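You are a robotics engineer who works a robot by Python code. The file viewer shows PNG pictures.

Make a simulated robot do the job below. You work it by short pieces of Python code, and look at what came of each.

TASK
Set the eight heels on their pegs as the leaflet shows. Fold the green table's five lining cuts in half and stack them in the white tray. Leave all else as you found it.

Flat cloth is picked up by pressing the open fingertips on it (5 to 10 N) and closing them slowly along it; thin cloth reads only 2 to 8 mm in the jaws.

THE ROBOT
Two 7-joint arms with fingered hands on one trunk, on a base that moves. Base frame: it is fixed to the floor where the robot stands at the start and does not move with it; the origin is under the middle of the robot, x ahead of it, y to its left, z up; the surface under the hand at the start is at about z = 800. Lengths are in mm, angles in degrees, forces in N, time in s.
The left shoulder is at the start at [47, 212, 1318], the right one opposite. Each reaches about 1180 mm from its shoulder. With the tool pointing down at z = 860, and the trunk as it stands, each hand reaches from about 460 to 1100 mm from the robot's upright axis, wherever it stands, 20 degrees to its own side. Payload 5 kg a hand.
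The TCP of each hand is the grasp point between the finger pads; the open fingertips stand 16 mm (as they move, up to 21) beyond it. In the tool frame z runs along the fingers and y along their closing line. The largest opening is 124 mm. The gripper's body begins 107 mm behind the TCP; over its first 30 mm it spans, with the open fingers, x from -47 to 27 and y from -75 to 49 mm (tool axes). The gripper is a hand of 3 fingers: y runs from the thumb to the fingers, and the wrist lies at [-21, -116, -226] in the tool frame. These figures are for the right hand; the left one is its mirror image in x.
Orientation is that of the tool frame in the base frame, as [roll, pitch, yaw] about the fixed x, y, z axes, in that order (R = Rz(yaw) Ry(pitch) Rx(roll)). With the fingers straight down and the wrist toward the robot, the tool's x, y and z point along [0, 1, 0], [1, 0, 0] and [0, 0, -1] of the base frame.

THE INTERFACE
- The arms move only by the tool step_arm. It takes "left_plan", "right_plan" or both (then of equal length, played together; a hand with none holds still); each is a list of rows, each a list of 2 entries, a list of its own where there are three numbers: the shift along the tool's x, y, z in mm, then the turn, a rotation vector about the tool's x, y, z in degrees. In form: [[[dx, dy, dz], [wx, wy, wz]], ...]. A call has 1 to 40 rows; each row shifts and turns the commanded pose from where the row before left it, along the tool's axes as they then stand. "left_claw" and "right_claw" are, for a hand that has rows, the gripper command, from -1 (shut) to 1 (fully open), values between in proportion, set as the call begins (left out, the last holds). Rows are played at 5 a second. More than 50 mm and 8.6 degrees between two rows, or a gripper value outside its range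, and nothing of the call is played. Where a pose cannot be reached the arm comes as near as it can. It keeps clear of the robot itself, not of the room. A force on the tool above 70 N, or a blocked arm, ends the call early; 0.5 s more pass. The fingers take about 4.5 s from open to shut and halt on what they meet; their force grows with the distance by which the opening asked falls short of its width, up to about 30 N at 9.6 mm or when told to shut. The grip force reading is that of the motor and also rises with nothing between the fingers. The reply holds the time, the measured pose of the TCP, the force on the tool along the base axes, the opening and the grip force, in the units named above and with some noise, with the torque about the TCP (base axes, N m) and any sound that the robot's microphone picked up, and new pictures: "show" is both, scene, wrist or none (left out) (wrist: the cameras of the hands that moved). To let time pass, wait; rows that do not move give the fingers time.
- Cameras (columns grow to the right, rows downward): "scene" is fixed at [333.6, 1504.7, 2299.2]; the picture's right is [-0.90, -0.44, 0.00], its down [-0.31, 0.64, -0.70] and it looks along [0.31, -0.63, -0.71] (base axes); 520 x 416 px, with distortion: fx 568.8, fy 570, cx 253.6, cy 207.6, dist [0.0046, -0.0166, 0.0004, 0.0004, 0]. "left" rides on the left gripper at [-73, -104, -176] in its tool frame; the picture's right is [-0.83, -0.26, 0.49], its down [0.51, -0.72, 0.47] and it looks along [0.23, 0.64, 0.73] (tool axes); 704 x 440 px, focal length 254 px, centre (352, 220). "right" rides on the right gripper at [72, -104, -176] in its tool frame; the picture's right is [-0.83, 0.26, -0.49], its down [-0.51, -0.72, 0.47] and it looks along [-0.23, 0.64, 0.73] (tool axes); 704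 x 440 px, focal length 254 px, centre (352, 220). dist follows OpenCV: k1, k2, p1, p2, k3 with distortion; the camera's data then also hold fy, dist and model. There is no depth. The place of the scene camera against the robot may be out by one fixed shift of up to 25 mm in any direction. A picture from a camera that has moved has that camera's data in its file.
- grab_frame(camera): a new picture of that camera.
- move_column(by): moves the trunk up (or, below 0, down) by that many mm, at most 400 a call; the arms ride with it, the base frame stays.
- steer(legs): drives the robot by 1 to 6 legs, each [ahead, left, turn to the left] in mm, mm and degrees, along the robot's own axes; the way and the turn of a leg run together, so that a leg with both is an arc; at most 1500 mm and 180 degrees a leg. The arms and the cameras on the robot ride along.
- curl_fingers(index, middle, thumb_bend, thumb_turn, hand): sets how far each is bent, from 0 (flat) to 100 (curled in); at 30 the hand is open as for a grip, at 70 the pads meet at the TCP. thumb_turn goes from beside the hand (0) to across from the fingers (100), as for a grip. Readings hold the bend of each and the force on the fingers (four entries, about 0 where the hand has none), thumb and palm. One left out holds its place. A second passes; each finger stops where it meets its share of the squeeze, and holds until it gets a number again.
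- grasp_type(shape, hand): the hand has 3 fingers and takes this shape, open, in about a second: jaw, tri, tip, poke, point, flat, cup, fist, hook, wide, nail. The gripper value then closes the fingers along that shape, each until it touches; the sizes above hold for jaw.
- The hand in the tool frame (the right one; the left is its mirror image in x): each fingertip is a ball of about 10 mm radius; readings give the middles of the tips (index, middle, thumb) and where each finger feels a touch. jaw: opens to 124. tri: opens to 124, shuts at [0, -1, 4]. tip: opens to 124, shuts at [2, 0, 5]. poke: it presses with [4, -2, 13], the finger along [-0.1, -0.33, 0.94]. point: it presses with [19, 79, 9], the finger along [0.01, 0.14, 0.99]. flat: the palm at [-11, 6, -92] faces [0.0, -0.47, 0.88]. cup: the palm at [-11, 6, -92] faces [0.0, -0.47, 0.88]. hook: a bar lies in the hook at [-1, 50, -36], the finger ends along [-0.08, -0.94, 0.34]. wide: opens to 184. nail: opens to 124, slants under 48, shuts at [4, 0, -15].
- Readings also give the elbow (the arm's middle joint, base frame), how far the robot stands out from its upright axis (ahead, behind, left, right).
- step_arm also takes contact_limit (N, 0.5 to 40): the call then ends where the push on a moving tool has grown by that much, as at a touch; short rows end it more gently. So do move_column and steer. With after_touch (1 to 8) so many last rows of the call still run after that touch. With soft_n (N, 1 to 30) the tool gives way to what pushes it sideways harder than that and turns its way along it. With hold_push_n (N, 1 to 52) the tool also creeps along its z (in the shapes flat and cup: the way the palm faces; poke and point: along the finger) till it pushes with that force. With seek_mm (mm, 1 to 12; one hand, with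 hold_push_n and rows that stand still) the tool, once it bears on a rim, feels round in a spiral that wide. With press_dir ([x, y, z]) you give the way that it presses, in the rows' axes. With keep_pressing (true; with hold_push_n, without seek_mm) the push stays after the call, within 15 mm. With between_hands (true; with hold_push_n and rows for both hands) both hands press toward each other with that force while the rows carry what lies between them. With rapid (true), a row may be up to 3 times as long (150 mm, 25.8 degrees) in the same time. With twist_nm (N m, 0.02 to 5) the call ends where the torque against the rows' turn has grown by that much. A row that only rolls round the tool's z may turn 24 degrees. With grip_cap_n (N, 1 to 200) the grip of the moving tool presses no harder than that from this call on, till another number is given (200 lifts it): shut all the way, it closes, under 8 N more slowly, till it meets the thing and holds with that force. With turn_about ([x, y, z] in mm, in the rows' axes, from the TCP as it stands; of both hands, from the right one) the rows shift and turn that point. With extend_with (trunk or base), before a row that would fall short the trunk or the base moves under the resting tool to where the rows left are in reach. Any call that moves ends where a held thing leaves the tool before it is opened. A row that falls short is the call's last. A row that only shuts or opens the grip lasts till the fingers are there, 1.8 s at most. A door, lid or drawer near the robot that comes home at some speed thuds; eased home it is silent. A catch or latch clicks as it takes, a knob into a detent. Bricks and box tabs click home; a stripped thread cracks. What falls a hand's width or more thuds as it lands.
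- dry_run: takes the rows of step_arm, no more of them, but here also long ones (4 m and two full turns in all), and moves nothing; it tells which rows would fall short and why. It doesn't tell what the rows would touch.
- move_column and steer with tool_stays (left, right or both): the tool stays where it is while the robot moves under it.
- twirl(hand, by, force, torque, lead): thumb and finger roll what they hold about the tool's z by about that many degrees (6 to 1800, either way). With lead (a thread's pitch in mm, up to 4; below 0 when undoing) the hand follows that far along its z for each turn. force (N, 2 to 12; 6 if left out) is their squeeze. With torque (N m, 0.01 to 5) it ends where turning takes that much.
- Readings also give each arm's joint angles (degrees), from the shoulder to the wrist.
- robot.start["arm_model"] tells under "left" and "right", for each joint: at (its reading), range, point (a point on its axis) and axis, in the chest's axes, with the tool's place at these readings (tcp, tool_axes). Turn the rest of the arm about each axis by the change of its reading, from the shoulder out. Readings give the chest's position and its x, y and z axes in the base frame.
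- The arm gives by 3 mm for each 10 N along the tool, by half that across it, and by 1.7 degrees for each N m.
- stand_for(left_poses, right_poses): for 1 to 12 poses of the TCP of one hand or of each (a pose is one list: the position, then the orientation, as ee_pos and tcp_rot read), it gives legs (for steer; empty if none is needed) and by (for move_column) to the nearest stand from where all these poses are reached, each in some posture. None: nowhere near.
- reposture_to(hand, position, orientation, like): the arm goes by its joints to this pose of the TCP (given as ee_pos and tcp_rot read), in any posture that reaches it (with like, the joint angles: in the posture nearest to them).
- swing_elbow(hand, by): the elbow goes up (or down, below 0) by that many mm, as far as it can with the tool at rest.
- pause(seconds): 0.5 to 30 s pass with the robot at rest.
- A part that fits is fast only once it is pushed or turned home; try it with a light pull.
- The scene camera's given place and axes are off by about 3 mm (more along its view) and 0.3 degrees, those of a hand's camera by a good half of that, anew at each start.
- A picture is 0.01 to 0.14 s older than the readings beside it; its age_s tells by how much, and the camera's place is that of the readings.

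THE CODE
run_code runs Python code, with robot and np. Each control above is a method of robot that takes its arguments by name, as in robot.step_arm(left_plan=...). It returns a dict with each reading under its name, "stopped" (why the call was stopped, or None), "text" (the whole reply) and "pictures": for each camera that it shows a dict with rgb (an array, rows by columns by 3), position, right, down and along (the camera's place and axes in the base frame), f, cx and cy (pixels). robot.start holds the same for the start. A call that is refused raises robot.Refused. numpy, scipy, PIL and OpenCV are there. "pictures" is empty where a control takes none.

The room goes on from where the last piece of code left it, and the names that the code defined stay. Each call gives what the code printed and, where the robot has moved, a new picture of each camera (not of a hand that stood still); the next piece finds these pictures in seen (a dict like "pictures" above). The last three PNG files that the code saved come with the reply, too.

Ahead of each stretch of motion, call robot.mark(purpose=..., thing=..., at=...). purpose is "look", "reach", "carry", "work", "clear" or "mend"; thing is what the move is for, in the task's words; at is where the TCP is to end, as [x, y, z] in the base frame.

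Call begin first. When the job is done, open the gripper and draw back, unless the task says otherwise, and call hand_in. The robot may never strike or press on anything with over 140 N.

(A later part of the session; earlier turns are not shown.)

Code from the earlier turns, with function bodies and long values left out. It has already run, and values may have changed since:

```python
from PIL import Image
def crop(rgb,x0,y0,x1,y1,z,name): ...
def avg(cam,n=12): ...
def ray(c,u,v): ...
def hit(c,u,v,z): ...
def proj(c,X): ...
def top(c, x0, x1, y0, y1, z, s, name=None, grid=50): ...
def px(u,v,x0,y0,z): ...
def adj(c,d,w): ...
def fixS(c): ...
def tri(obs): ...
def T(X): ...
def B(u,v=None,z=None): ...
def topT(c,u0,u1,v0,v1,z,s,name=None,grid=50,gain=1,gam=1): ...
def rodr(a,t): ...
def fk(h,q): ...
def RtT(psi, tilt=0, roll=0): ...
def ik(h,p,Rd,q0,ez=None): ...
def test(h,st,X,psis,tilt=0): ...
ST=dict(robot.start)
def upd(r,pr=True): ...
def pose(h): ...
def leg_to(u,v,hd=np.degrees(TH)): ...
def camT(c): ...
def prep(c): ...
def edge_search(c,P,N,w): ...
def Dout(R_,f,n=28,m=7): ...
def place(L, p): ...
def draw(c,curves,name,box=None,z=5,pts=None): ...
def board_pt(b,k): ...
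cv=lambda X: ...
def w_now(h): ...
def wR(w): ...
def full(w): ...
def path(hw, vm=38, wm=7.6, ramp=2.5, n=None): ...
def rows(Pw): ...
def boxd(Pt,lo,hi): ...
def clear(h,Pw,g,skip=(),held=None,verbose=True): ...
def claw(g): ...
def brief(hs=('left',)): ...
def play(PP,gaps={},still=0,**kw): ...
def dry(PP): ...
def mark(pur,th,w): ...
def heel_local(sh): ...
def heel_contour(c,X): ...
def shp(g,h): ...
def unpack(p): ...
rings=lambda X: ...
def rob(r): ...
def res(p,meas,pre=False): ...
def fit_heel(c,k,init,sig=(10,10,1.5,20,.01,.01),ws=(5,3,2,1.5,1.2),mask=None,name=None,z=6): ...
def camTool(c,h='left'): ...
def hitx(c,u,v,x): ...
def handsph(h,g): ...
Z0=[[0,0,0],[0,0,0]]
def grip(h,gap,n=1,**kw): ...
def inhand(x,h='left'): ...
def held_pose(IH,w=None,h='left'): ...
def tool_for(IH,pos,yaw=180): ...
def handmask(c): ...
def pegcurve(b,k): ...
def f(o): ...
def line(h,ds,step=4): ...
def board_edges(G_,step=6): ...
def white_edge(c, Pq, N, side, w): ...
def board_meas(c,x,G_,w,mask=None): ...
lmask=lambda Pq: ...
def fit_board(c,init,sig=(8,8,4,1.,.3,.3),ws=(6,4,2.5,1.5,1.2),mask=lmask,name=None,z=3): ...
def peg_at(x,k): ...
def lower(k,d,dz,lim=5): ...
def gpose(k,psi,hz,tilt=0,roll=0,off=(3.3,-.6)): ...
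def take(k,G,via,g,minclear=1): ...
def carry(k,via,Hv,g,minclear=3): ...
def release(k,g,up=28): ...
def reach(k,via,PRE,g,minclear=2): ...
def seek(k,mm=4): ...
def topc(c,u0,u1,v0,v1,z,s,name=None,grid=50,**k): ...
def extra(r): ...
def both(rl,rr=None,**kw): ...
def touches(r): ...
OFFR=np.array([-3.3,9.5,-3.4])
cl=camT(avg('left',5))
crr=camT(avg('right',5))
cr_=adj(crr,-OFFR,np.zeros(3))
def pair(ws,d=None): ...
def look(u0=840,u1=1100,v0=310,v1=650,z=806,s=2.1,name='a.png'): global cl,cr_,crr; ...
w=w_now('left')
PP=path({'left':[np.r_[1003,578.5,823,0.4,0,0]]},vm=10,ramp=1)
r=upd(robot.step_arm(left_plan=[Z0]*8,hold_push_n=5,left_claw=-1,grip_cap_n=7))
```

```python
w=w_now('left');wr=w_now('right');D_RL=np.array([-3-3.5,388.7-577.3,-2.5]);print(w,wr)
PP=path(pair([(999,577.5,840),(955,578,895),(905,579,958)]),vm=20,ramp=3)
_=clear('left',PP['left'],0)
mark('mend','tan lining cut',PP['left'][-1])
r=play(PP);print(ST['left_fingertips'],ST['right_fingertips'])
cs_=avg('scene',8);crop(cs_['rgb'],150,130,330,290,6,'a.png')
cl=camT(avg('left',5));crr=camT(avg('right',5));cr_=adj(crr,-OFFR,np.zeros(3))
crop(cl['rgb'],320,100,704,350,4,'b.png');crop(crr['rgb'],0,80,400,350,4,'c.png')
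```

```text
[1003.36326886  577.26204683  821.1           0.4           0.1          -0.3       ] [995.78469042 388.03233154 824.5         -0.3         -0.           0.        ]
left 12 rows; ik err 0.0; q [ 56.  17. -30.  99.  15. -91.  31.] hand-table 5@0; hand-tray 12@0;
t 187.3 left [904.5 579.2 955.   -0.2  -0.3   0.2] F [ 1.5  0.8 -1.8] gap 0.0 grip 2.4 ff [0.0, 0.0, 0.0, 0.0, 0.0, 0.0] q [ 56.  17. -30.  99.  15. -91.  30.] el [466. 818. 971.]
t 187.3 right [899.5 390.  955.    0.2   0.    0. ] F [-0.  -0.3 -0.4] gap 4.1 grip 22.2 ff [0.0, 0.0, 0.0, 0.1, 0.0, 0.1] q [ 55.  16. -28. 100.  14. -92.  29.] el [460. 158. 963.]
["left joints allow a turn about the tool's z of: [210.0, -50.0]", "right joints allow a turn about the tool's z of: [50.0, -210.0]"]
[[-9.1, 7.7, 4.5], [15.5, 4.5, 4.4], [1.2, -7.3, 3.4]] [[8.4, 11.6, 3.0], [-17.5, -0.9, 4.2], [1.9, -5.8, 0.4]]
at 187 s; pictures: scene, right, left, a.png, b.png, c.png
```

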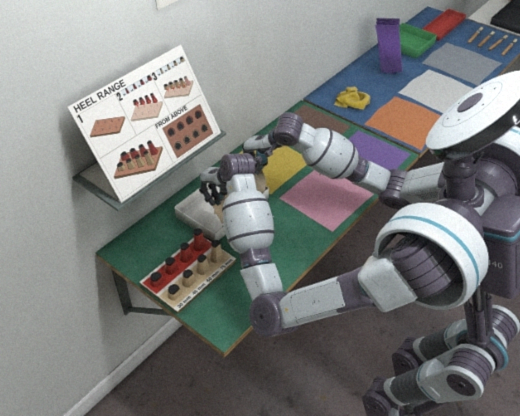

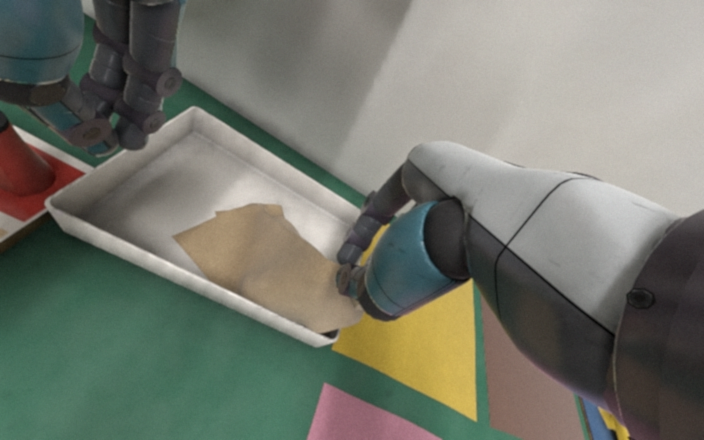

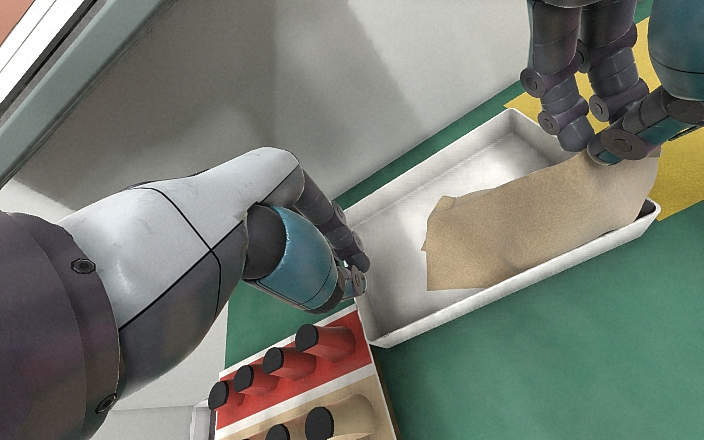

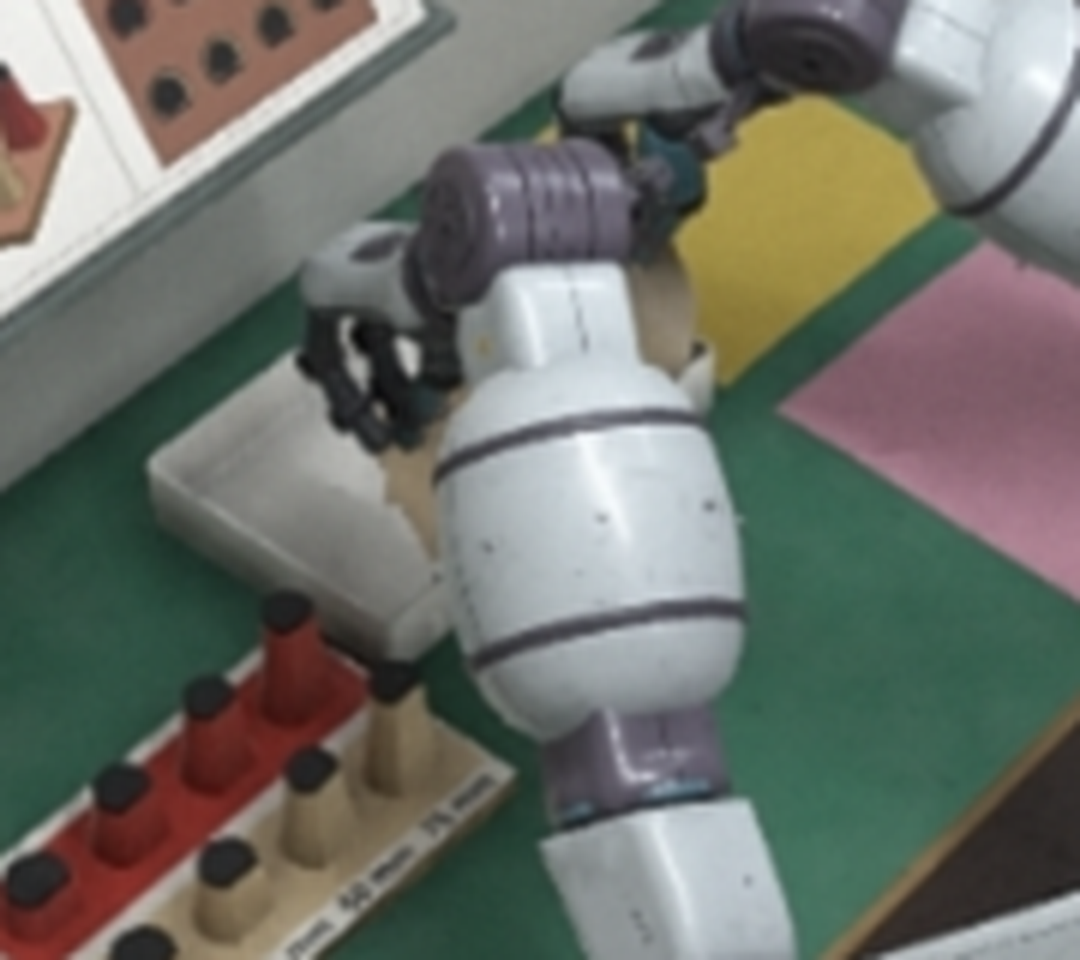

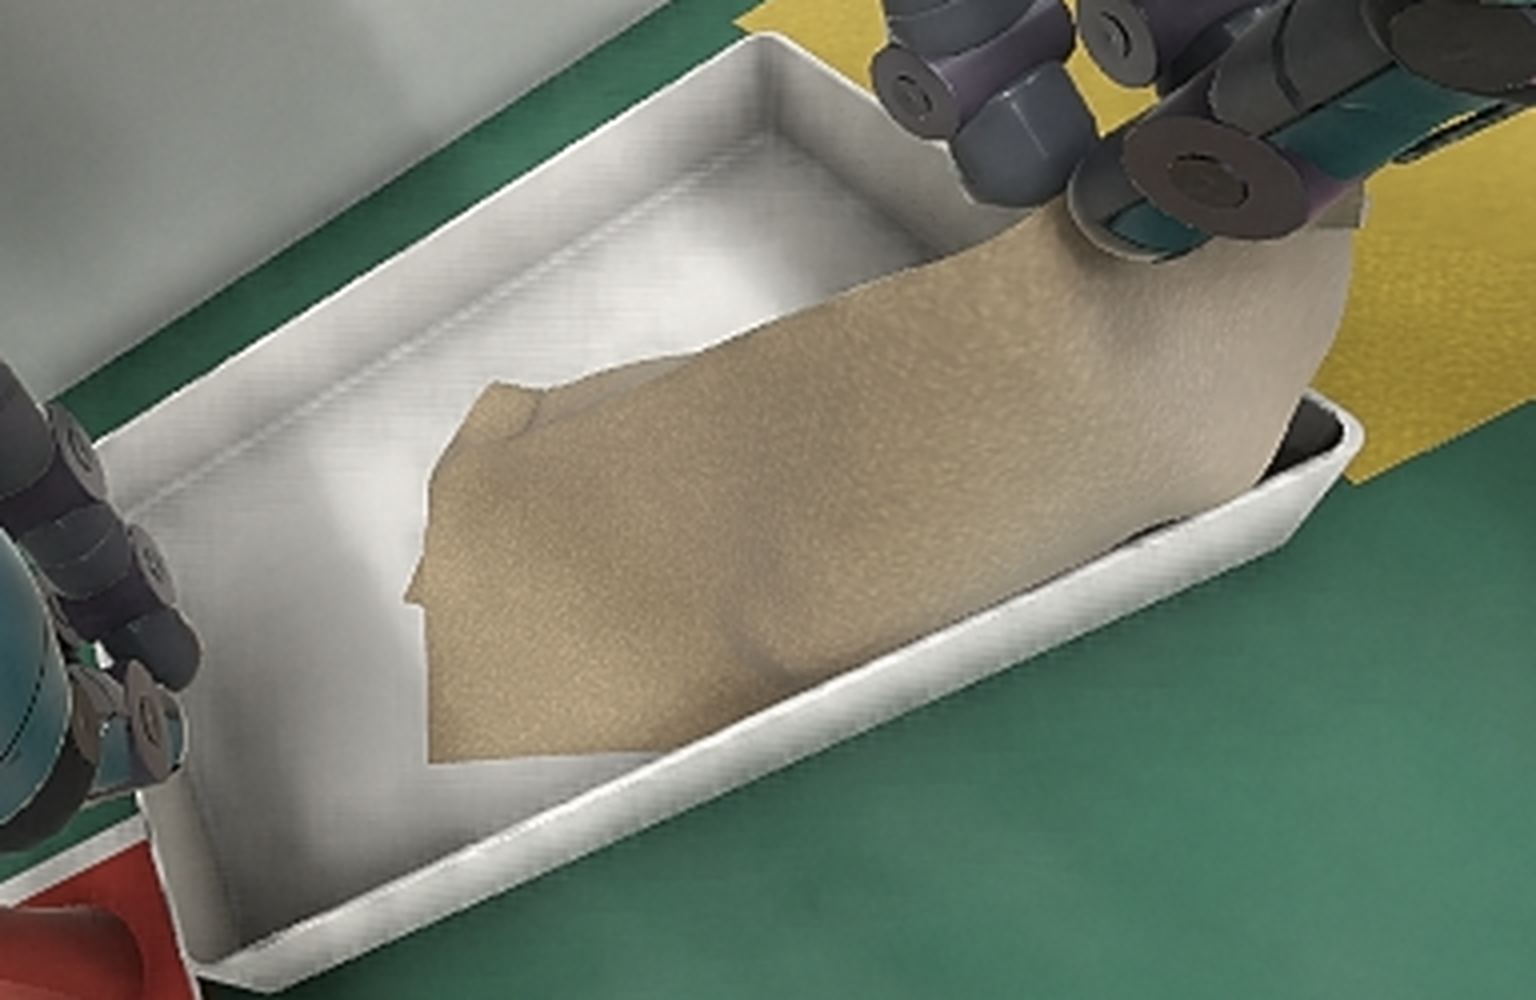

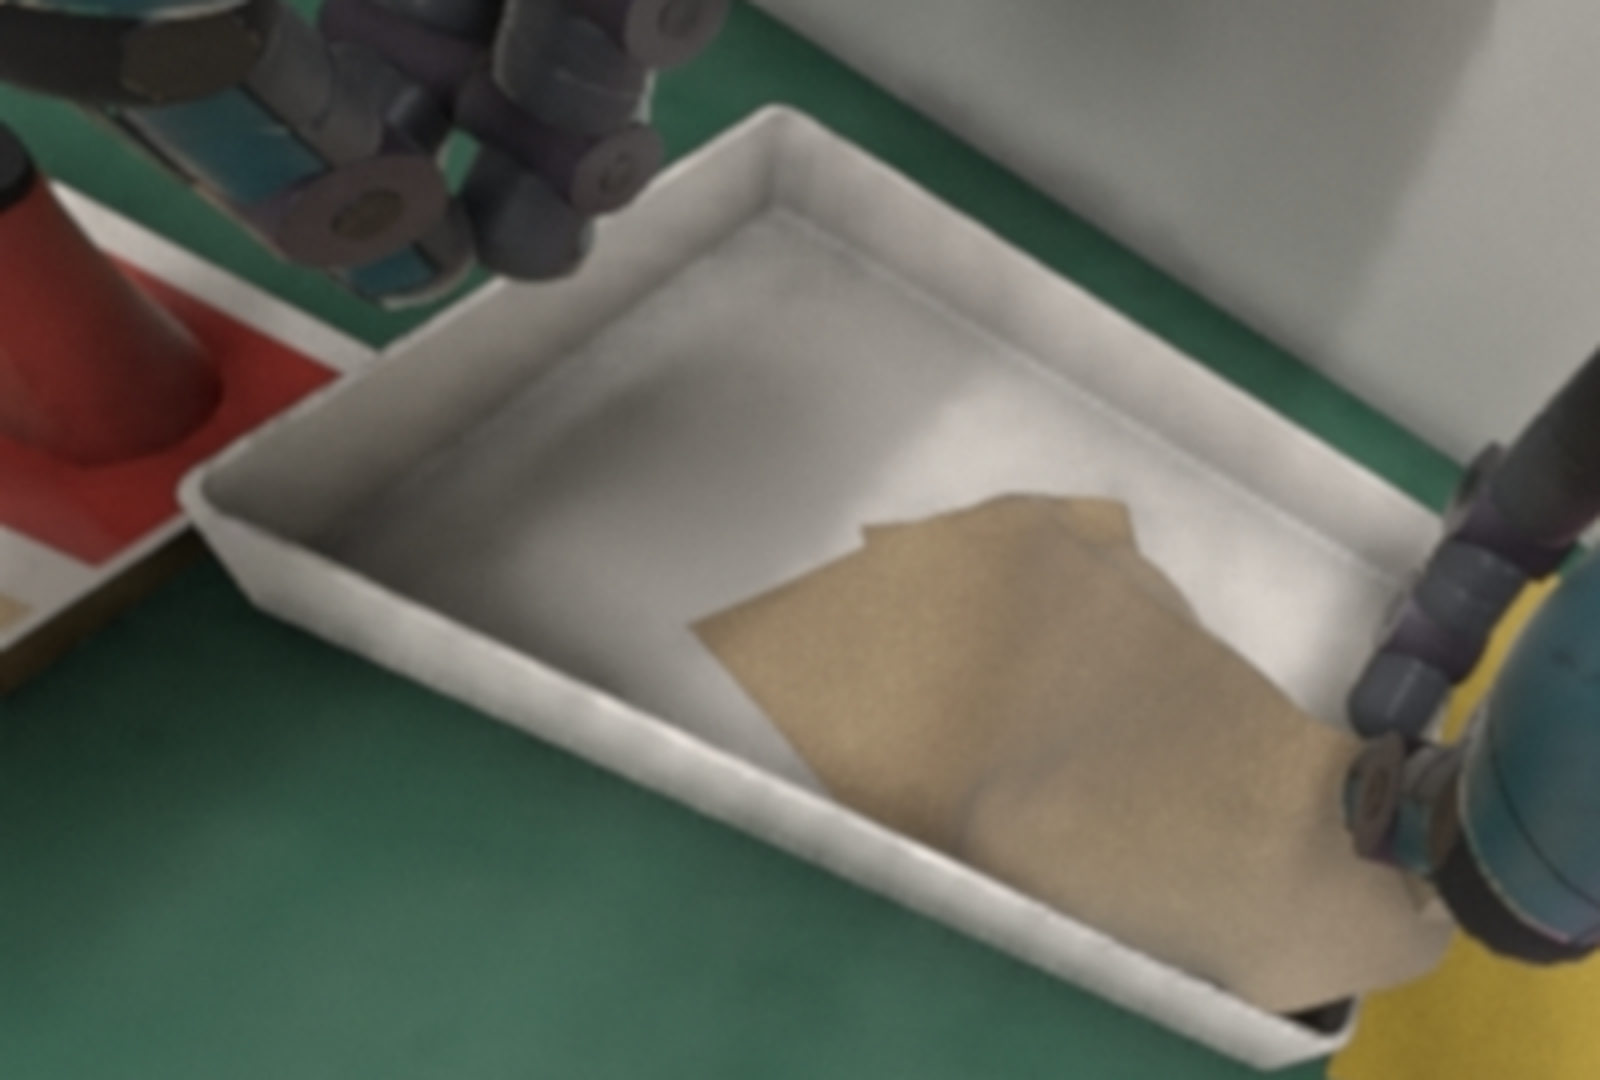

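```python
look(860,1080,330,640,806,2.4)
for nm,a,b_ in(('top NL',(429,764),(690,626)),('bottom L',(404,600),(863,526)),('fold tip',(493,380),(1127,503)),('left bend',(430,485),(1005,493))):
    print(nm,*tri([(cl,px(*a,320,100,4)),(cr_,px(*b_,0,80,4))]),hit(cl,*px(*a,320,100,4),805).round(1))
```

```text
top NL [919.42320562 550.04928121 801.08819087] [0.31, 0.34] [917.6 549.6 805. ]
bottom L [973.80191097 531.71215356 803.09721366] [0.31, 0.33] [972.3 531.6 805. ]
fold tip [1031.05837648  464.61130948  810.13910975] [0.37, 0.35] [1034.  464.  805.]
left bend [1013.30121828  503.17557674  799.65548244] [1.18, 1.22] [1007.8  503.4  805. ]
at 187 s; pictures: a.png
```

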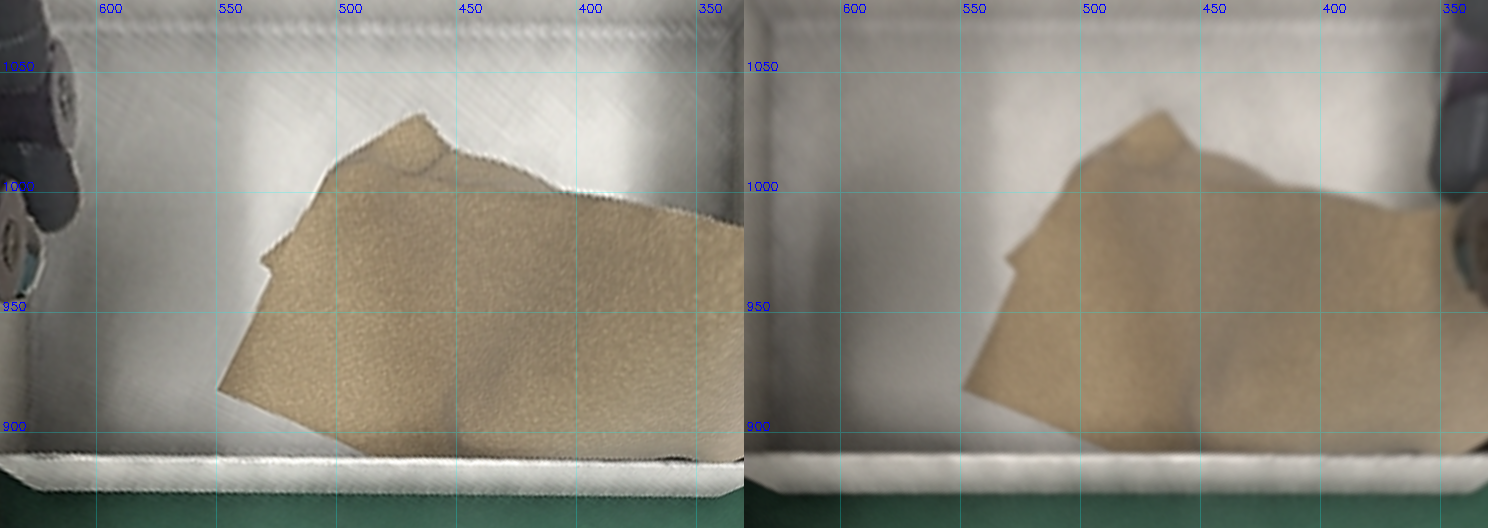

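```python
LW=np.array([944.5,506,826,-26,0,0.])
PP=path({'left':[(935,520,880,-22,0,0),LW]},vm=25,wm=6)
_=clear('left',PP['left'],44);d=dry(PP)
mark('mend','tan lining cut',[944.5,506,820])
r=play(PP,{'left':44})
r=upd(robot.step_arm(left_plan=[[[0,0,3],[0,0,0]]]+[Z0]*3,hold_push_n=8));brief();print([l for l in r['text'].split('\n') if 'left_touch' in l or 'left_mean' in l],T(ST['left_torque']))
look(860,1080,330,640,806,2.4)
```

```text
left 9 rows; ik err 0.0; q [ 56.  13. -35.  80.  28. -68.   6.] hand-table 10@9; hand-tray 17@9;
every row is in reach
left fingertips at the last pose, as now bent (base frame): [[1041.0, 244.0, 821.0], [1055.0, 264.0, 822.0], [1036.0, 261.0, 823.0]]
t 189.5 left [944.5 506.4 825.8 -25.8   0.1  -0.2] F [ 0.7  0.7 -1. ] gap 42.9 grip 0.0 ff [0.1, 0.1, 0.0, 0.0, 0.0, 0.1] q [ 56.  13. -35.  80.  28. -68.   6.] el [470. 788. 966.]
["left joints allow a turn about the tool's z of: [100.0, -60.0]"]
t 190.8 left [945.2 506.1 819.7 -25.7   0.3  -0.1] F [ 0.3  0.9 10.2] gap 44.4 grip 0.0 ff [0.0, 0.0, 0.1, 0.0, 1.4, 0.0] q [ 56.  13. -35.  80.  27. -67.   6.] el [469. 787. 964.]
['left_mean force: [0.82, 0.98, 7.94]', 'left_touch: [-, -, [-5.2, -37.7, 16.0]]'] [-0.03036631  0.19869043 -0.07      ]
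at 191 s; pictures: scene, left, a.png
```

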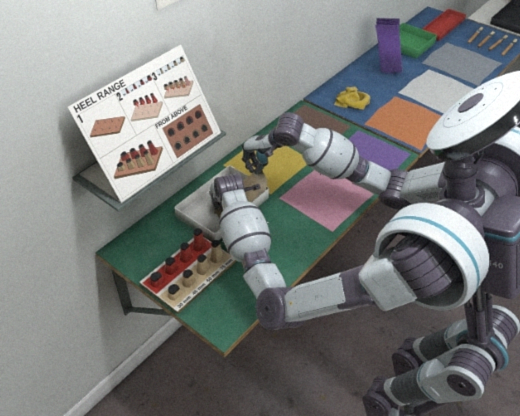

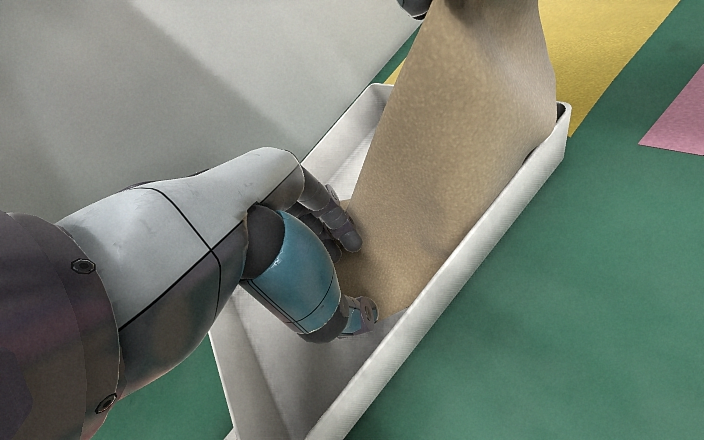

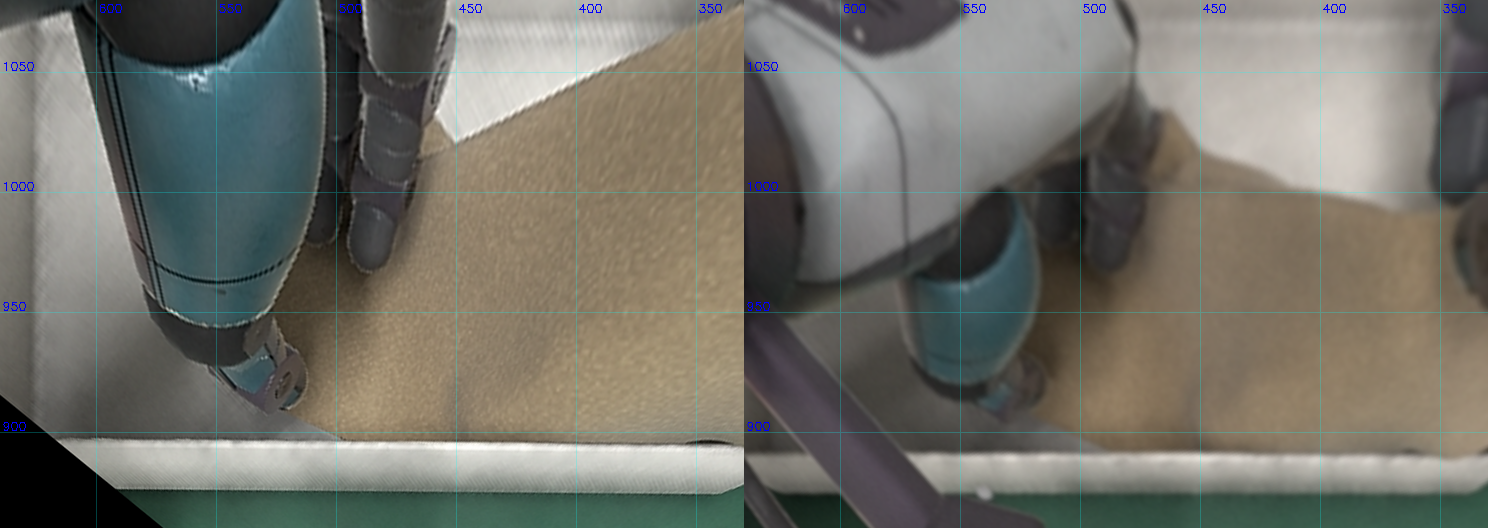

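```python
r=upd(robot.step_arm(left_plan=[[[0,0,0],[.3,0,0]]]+[Z0]*8,hold_push_n=8,left_claw=-1,grip_cap_n=22));brief();print(ST['left_fingertips'],T(ST['left_torque']))
look(860,1080,330,640,806,2.4)
crop(cl['rgb'],280,160,480,380,5,'b.png');crop(crr['rgb'],80,120,340,320,4,'c.png')
```

```text
t 193.2 left [945.4 505.4 820.8 -25.7  -0.2   0.1] F [2.1 0.6 9.7] gap 0.0 grip 22.2 ff [0.0, 0.0, 0.0, 0.0, 5.8, 0.0] q [ 56.  13. -35.  79.  27. -68.   6.] el [471. 786. 966.]
[[-10.0, 3.8, 4.7], [16.6, 4.6, 4.9], [-0.3, -11.9, 5.2]] [-0.08403103  0.24685782 -0.12      ]
at 194 s; pictures: scene, left, a.png, b.png, c.png
```

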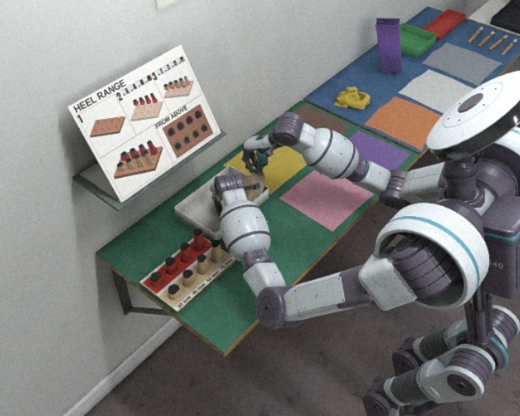

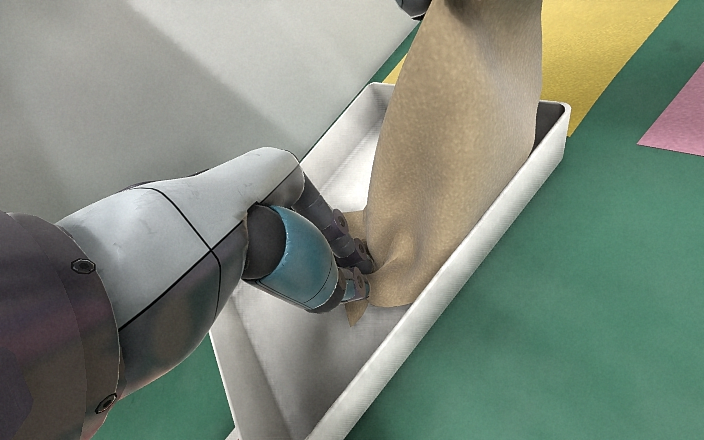

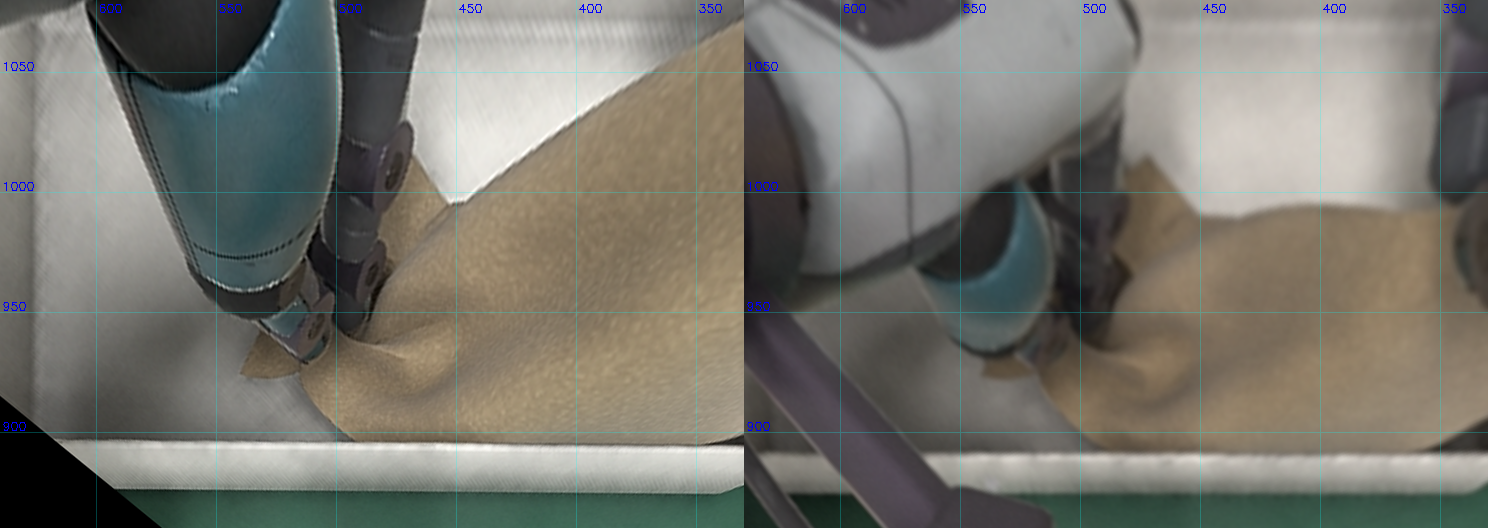

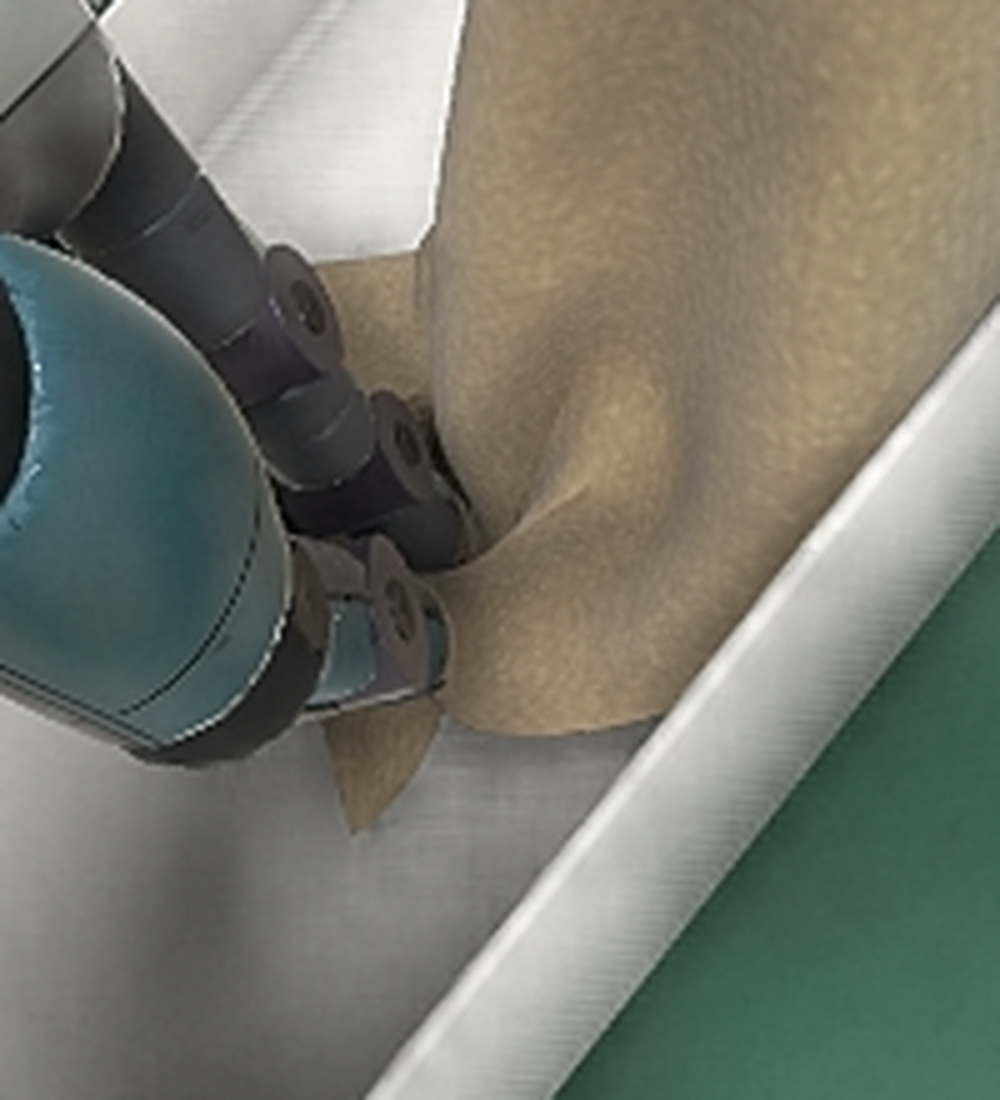

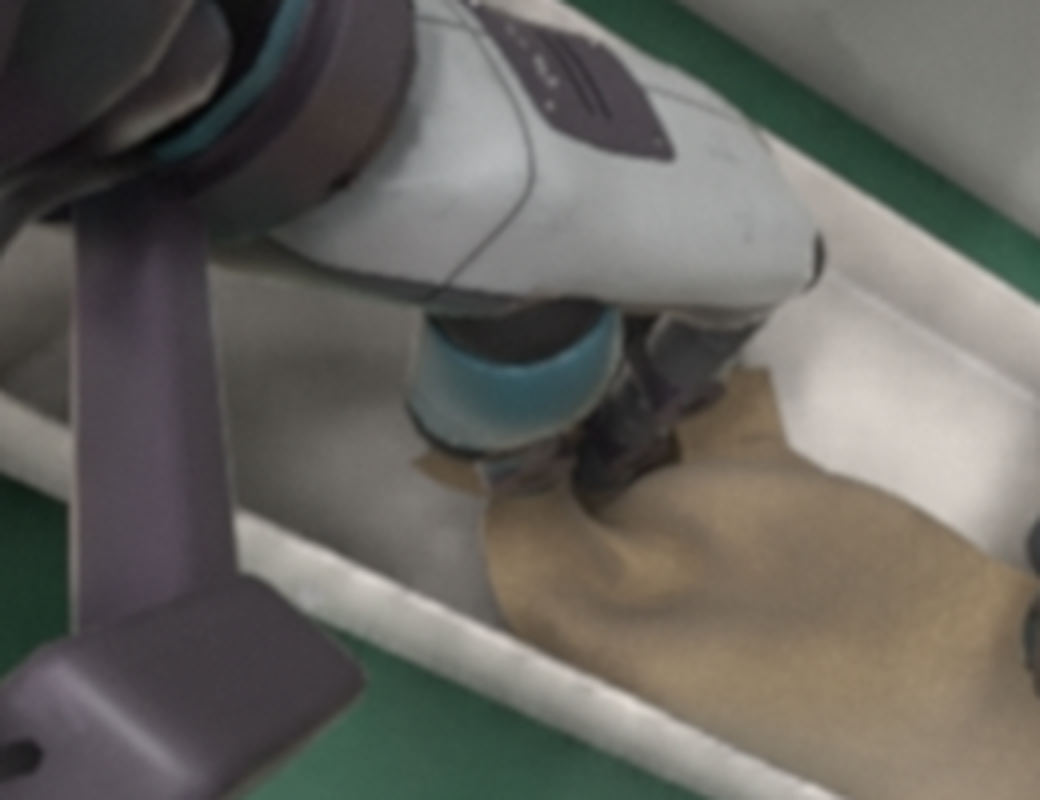

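```python
w=w_now('left');wr=w_now('right')
PP=path({'left':[w+[1,6,14,2,0,0],(952,548,850,-12,0,0),(957,578,838,0,0,0)],'right':[wr+[14,0,-8,0,0,0],(975,389,888,0,0,0),(1014,388,828,0,0,0)]},vm=18,ramp=2.5)
_=clear('left',PP['left'],0);_=clear('right',PP['right'],0);d=dry(PP)
mark('mend','tan lining cut',PP['right'][-1])
r=play(PP);look(860,1080,330,640,806,2.4)
```

```text
left 13 rows; ik err 0.0; q [ 54.  13. -30.  83.  11. -75.  28.] hand-table 5@0; hand-tray 21@13;
right 13 rows; ik err 0.0; q [ 60.  11. -30.  71.  12. -70.  26.] hand-tray 7@13; hand-table 12@13;
every row is in reach
left fingertips at the last pose, as now bent (base frame): [[1072.0, 312.0, 827.0], [1078.0, 336.0, 827.0], [1060.0, 325.0, 827.0]]
right fingertips at the last pose, as now bent (base frame): [[1093.0, 128.0, 825.0], [1074.0, 107.0, 824.0], [1074.0, 127.0, 827.0]]
t 196.7 left [956.5 578.8 832.6  -0.5   0.1   0.1] F [ 1.1  0.9 -1.9] gap 0.0 grip 21.4 ff [0.1, 0.1, 0.0, 0.0, 0.0, 0.0] q [ 54.  13. -30.  83.  11. -75.  28.] el [455. 791. 953.]
t 196.7 right [1015.4  388.3  828.3   -0.3    0.1    0.3] F [ 0.1 -0.2 -0.3] gap 4.1 grip 22.2 ff [0.0, 0.1, 0.1, 0.0, 0.0, 0.0] q [ 60.  11. -30.  71.  12. -70.  26.] el [495. 200. 983.]
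["left joints allow a turn about the tool's z of: [120.0, -50.0]", "right joints allow a turn about the tool's z of: [60.0, -90.0]"]
at 197 s; pictures: scene, right, left, a.png
```

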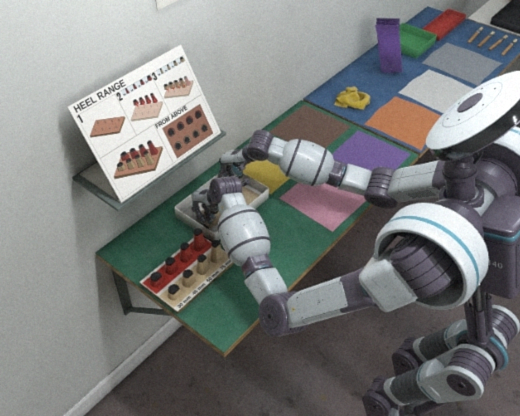

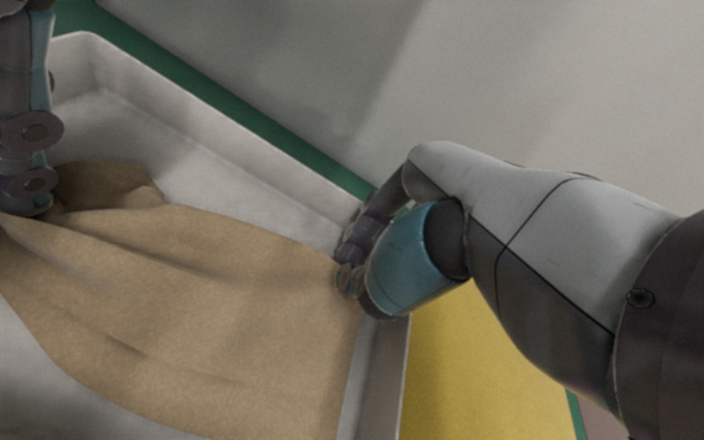

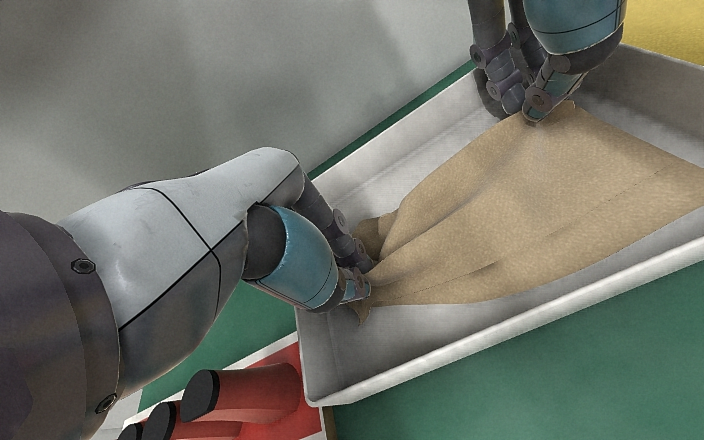

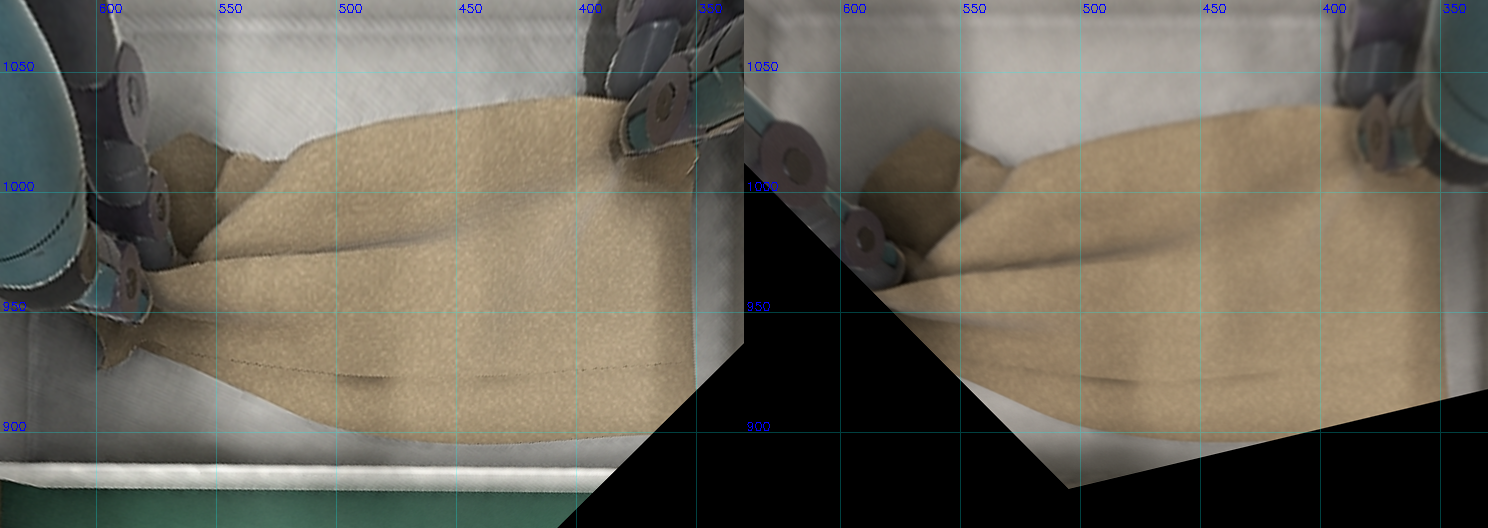

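```python
cl=camT(avg('left',12));crr=camT(avg('right',12));cr_=adj(crr,-OFFR,np.zeros(3))
def enh(rgb,lo,hi): return np.clip((rgb.astype(float)-lo)/(hi-lo)*255,0,255).astype(np.uint8)
crop(enh(cl['rgb'],30,200),330,190,560,340,6,'a.png');crop(enh(cl['rgb'],30,200),500,80,704,290,6,'b.png');crop(enh(crr['rgb'],20,190),0,140,400,440,3,'c.png')
```

```text
at 197 s; pictures: a.png, b.png, c.png
```

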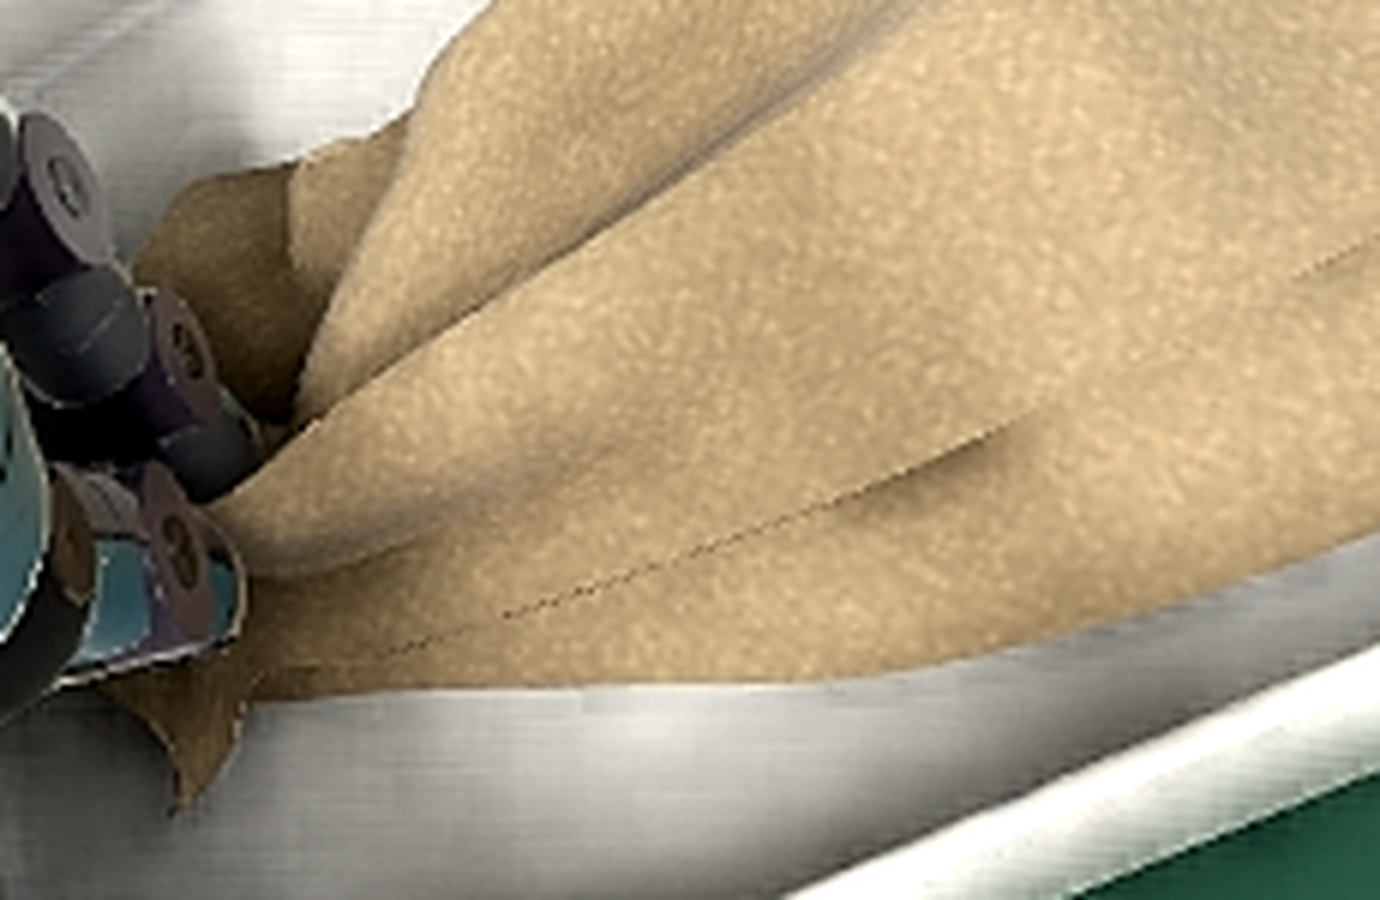

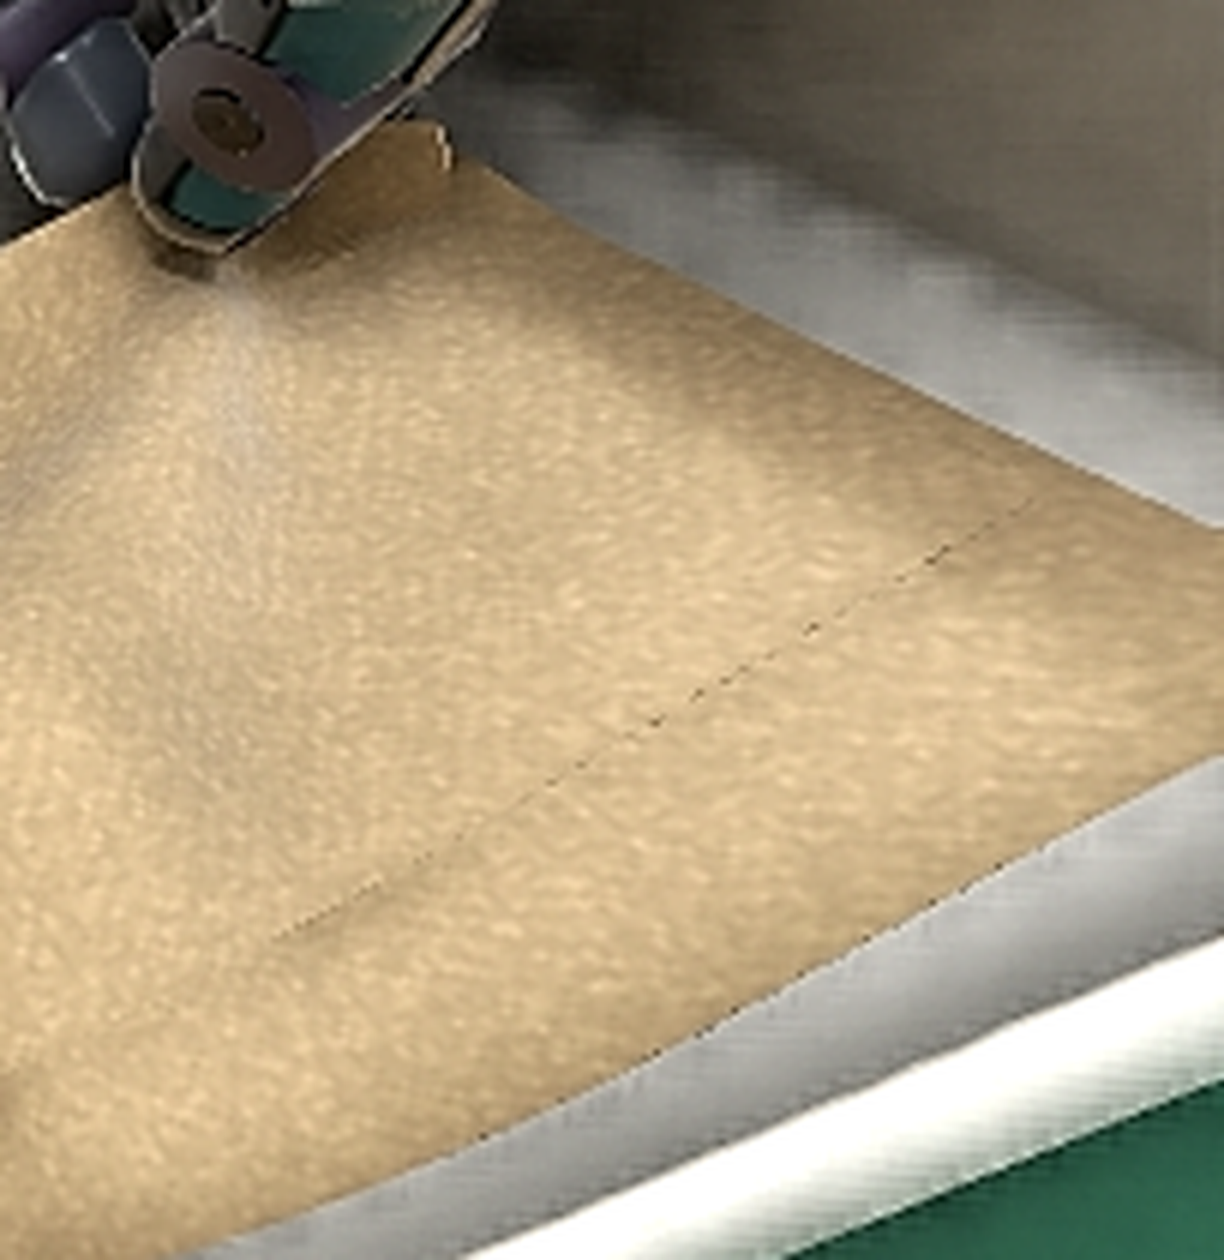

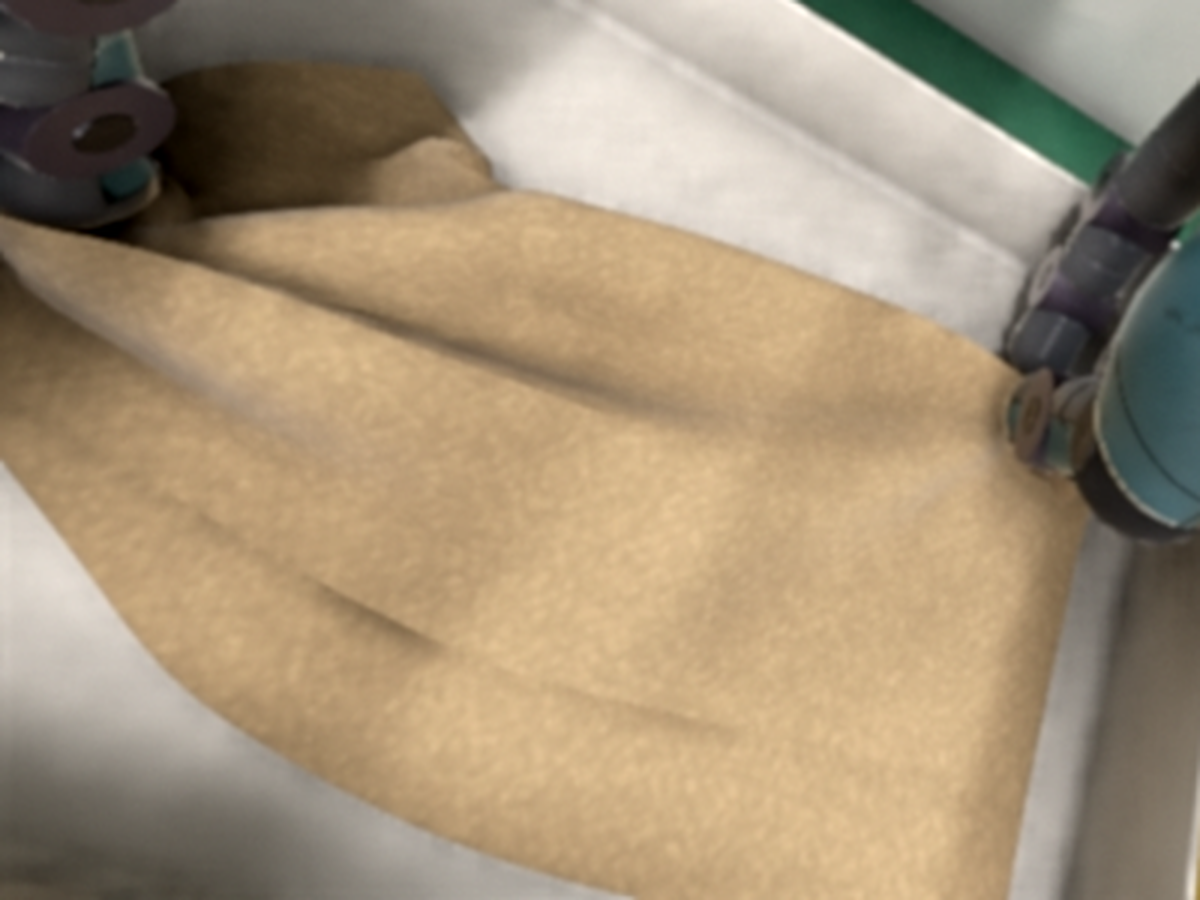

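```python
print(w_now('left'), w_now('right'))
from PIL import Image
a=robot.grab_frame(camera='left'); b=robot.grab_frame(camera='right'); s=robot.grab_frame(camera='scene')
print(a.keys() if hasattr(a,'keys') else type(a))
```

```text
[956.51918908 578.75944132 832.6         -0.5          0.1          0.1       ] [1015.42860228  388.32682584  828.3          -0.3           0.1           0.3       ]
dict_keys(['stopped', 'text', 'taken', 'pictures'])
at 197 s; pictures: none, as the robot has not moved
```

```python
look()
Image.fromarray(np.vstack([cl['rgb'],crr['rgb']]).astype(np.uint8)).resize((1408,1760),Image.BICUBIC).save('b.png')
cs=avg('scene',6)
Image.fromarray(cs['rgb'].astype(np.uint8)).resize((1560,1248),Image.BICUBIC).save('c.png')
print(ST['left_opening'] if 'left_opening' in ST else [k for k in ST])
```

```text
['stopped', 'text', 't', 'left_ee_pos', 'left_tcp_rot', 'left_contact_force', 'left_torque', 'left_finger_gap', 'left_gripper_force', 'left_shape', 'left_bend', 'left_finger forces', 'left_fingertips', 'left_joint angles', 'left_elbow', 'right_ee_pos', 'right_tcp_rot', 'right_contact_force', 'right_torque', 'right_finger_gap', 'right_gripper_force', 'right_shape', 'right_bend', 'right_finger forces', 'right_fingertips', 'right_joint angles', 'right_elbow', 'trunk travel left (down, up)', 'robot x, y, heading', 'stands out', 'chest position', 'chest axes', 'pictures', 'arm_model', "left joints allow a turn about the tool's z of", 'left_mean force', 'left_touch', 'right_mean force', 'stopped in row 8 (left hand)', 'stopped in row 6 (left hand)', 'stopped in row 7 (left hand)', 'stopped in row 4 (left hand)', 'the left tool went since the first touch', "right joints allow a turn about the tool's z of", 'right_touch']
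at 197 s; pictures: a.png, b.png, c.png
```

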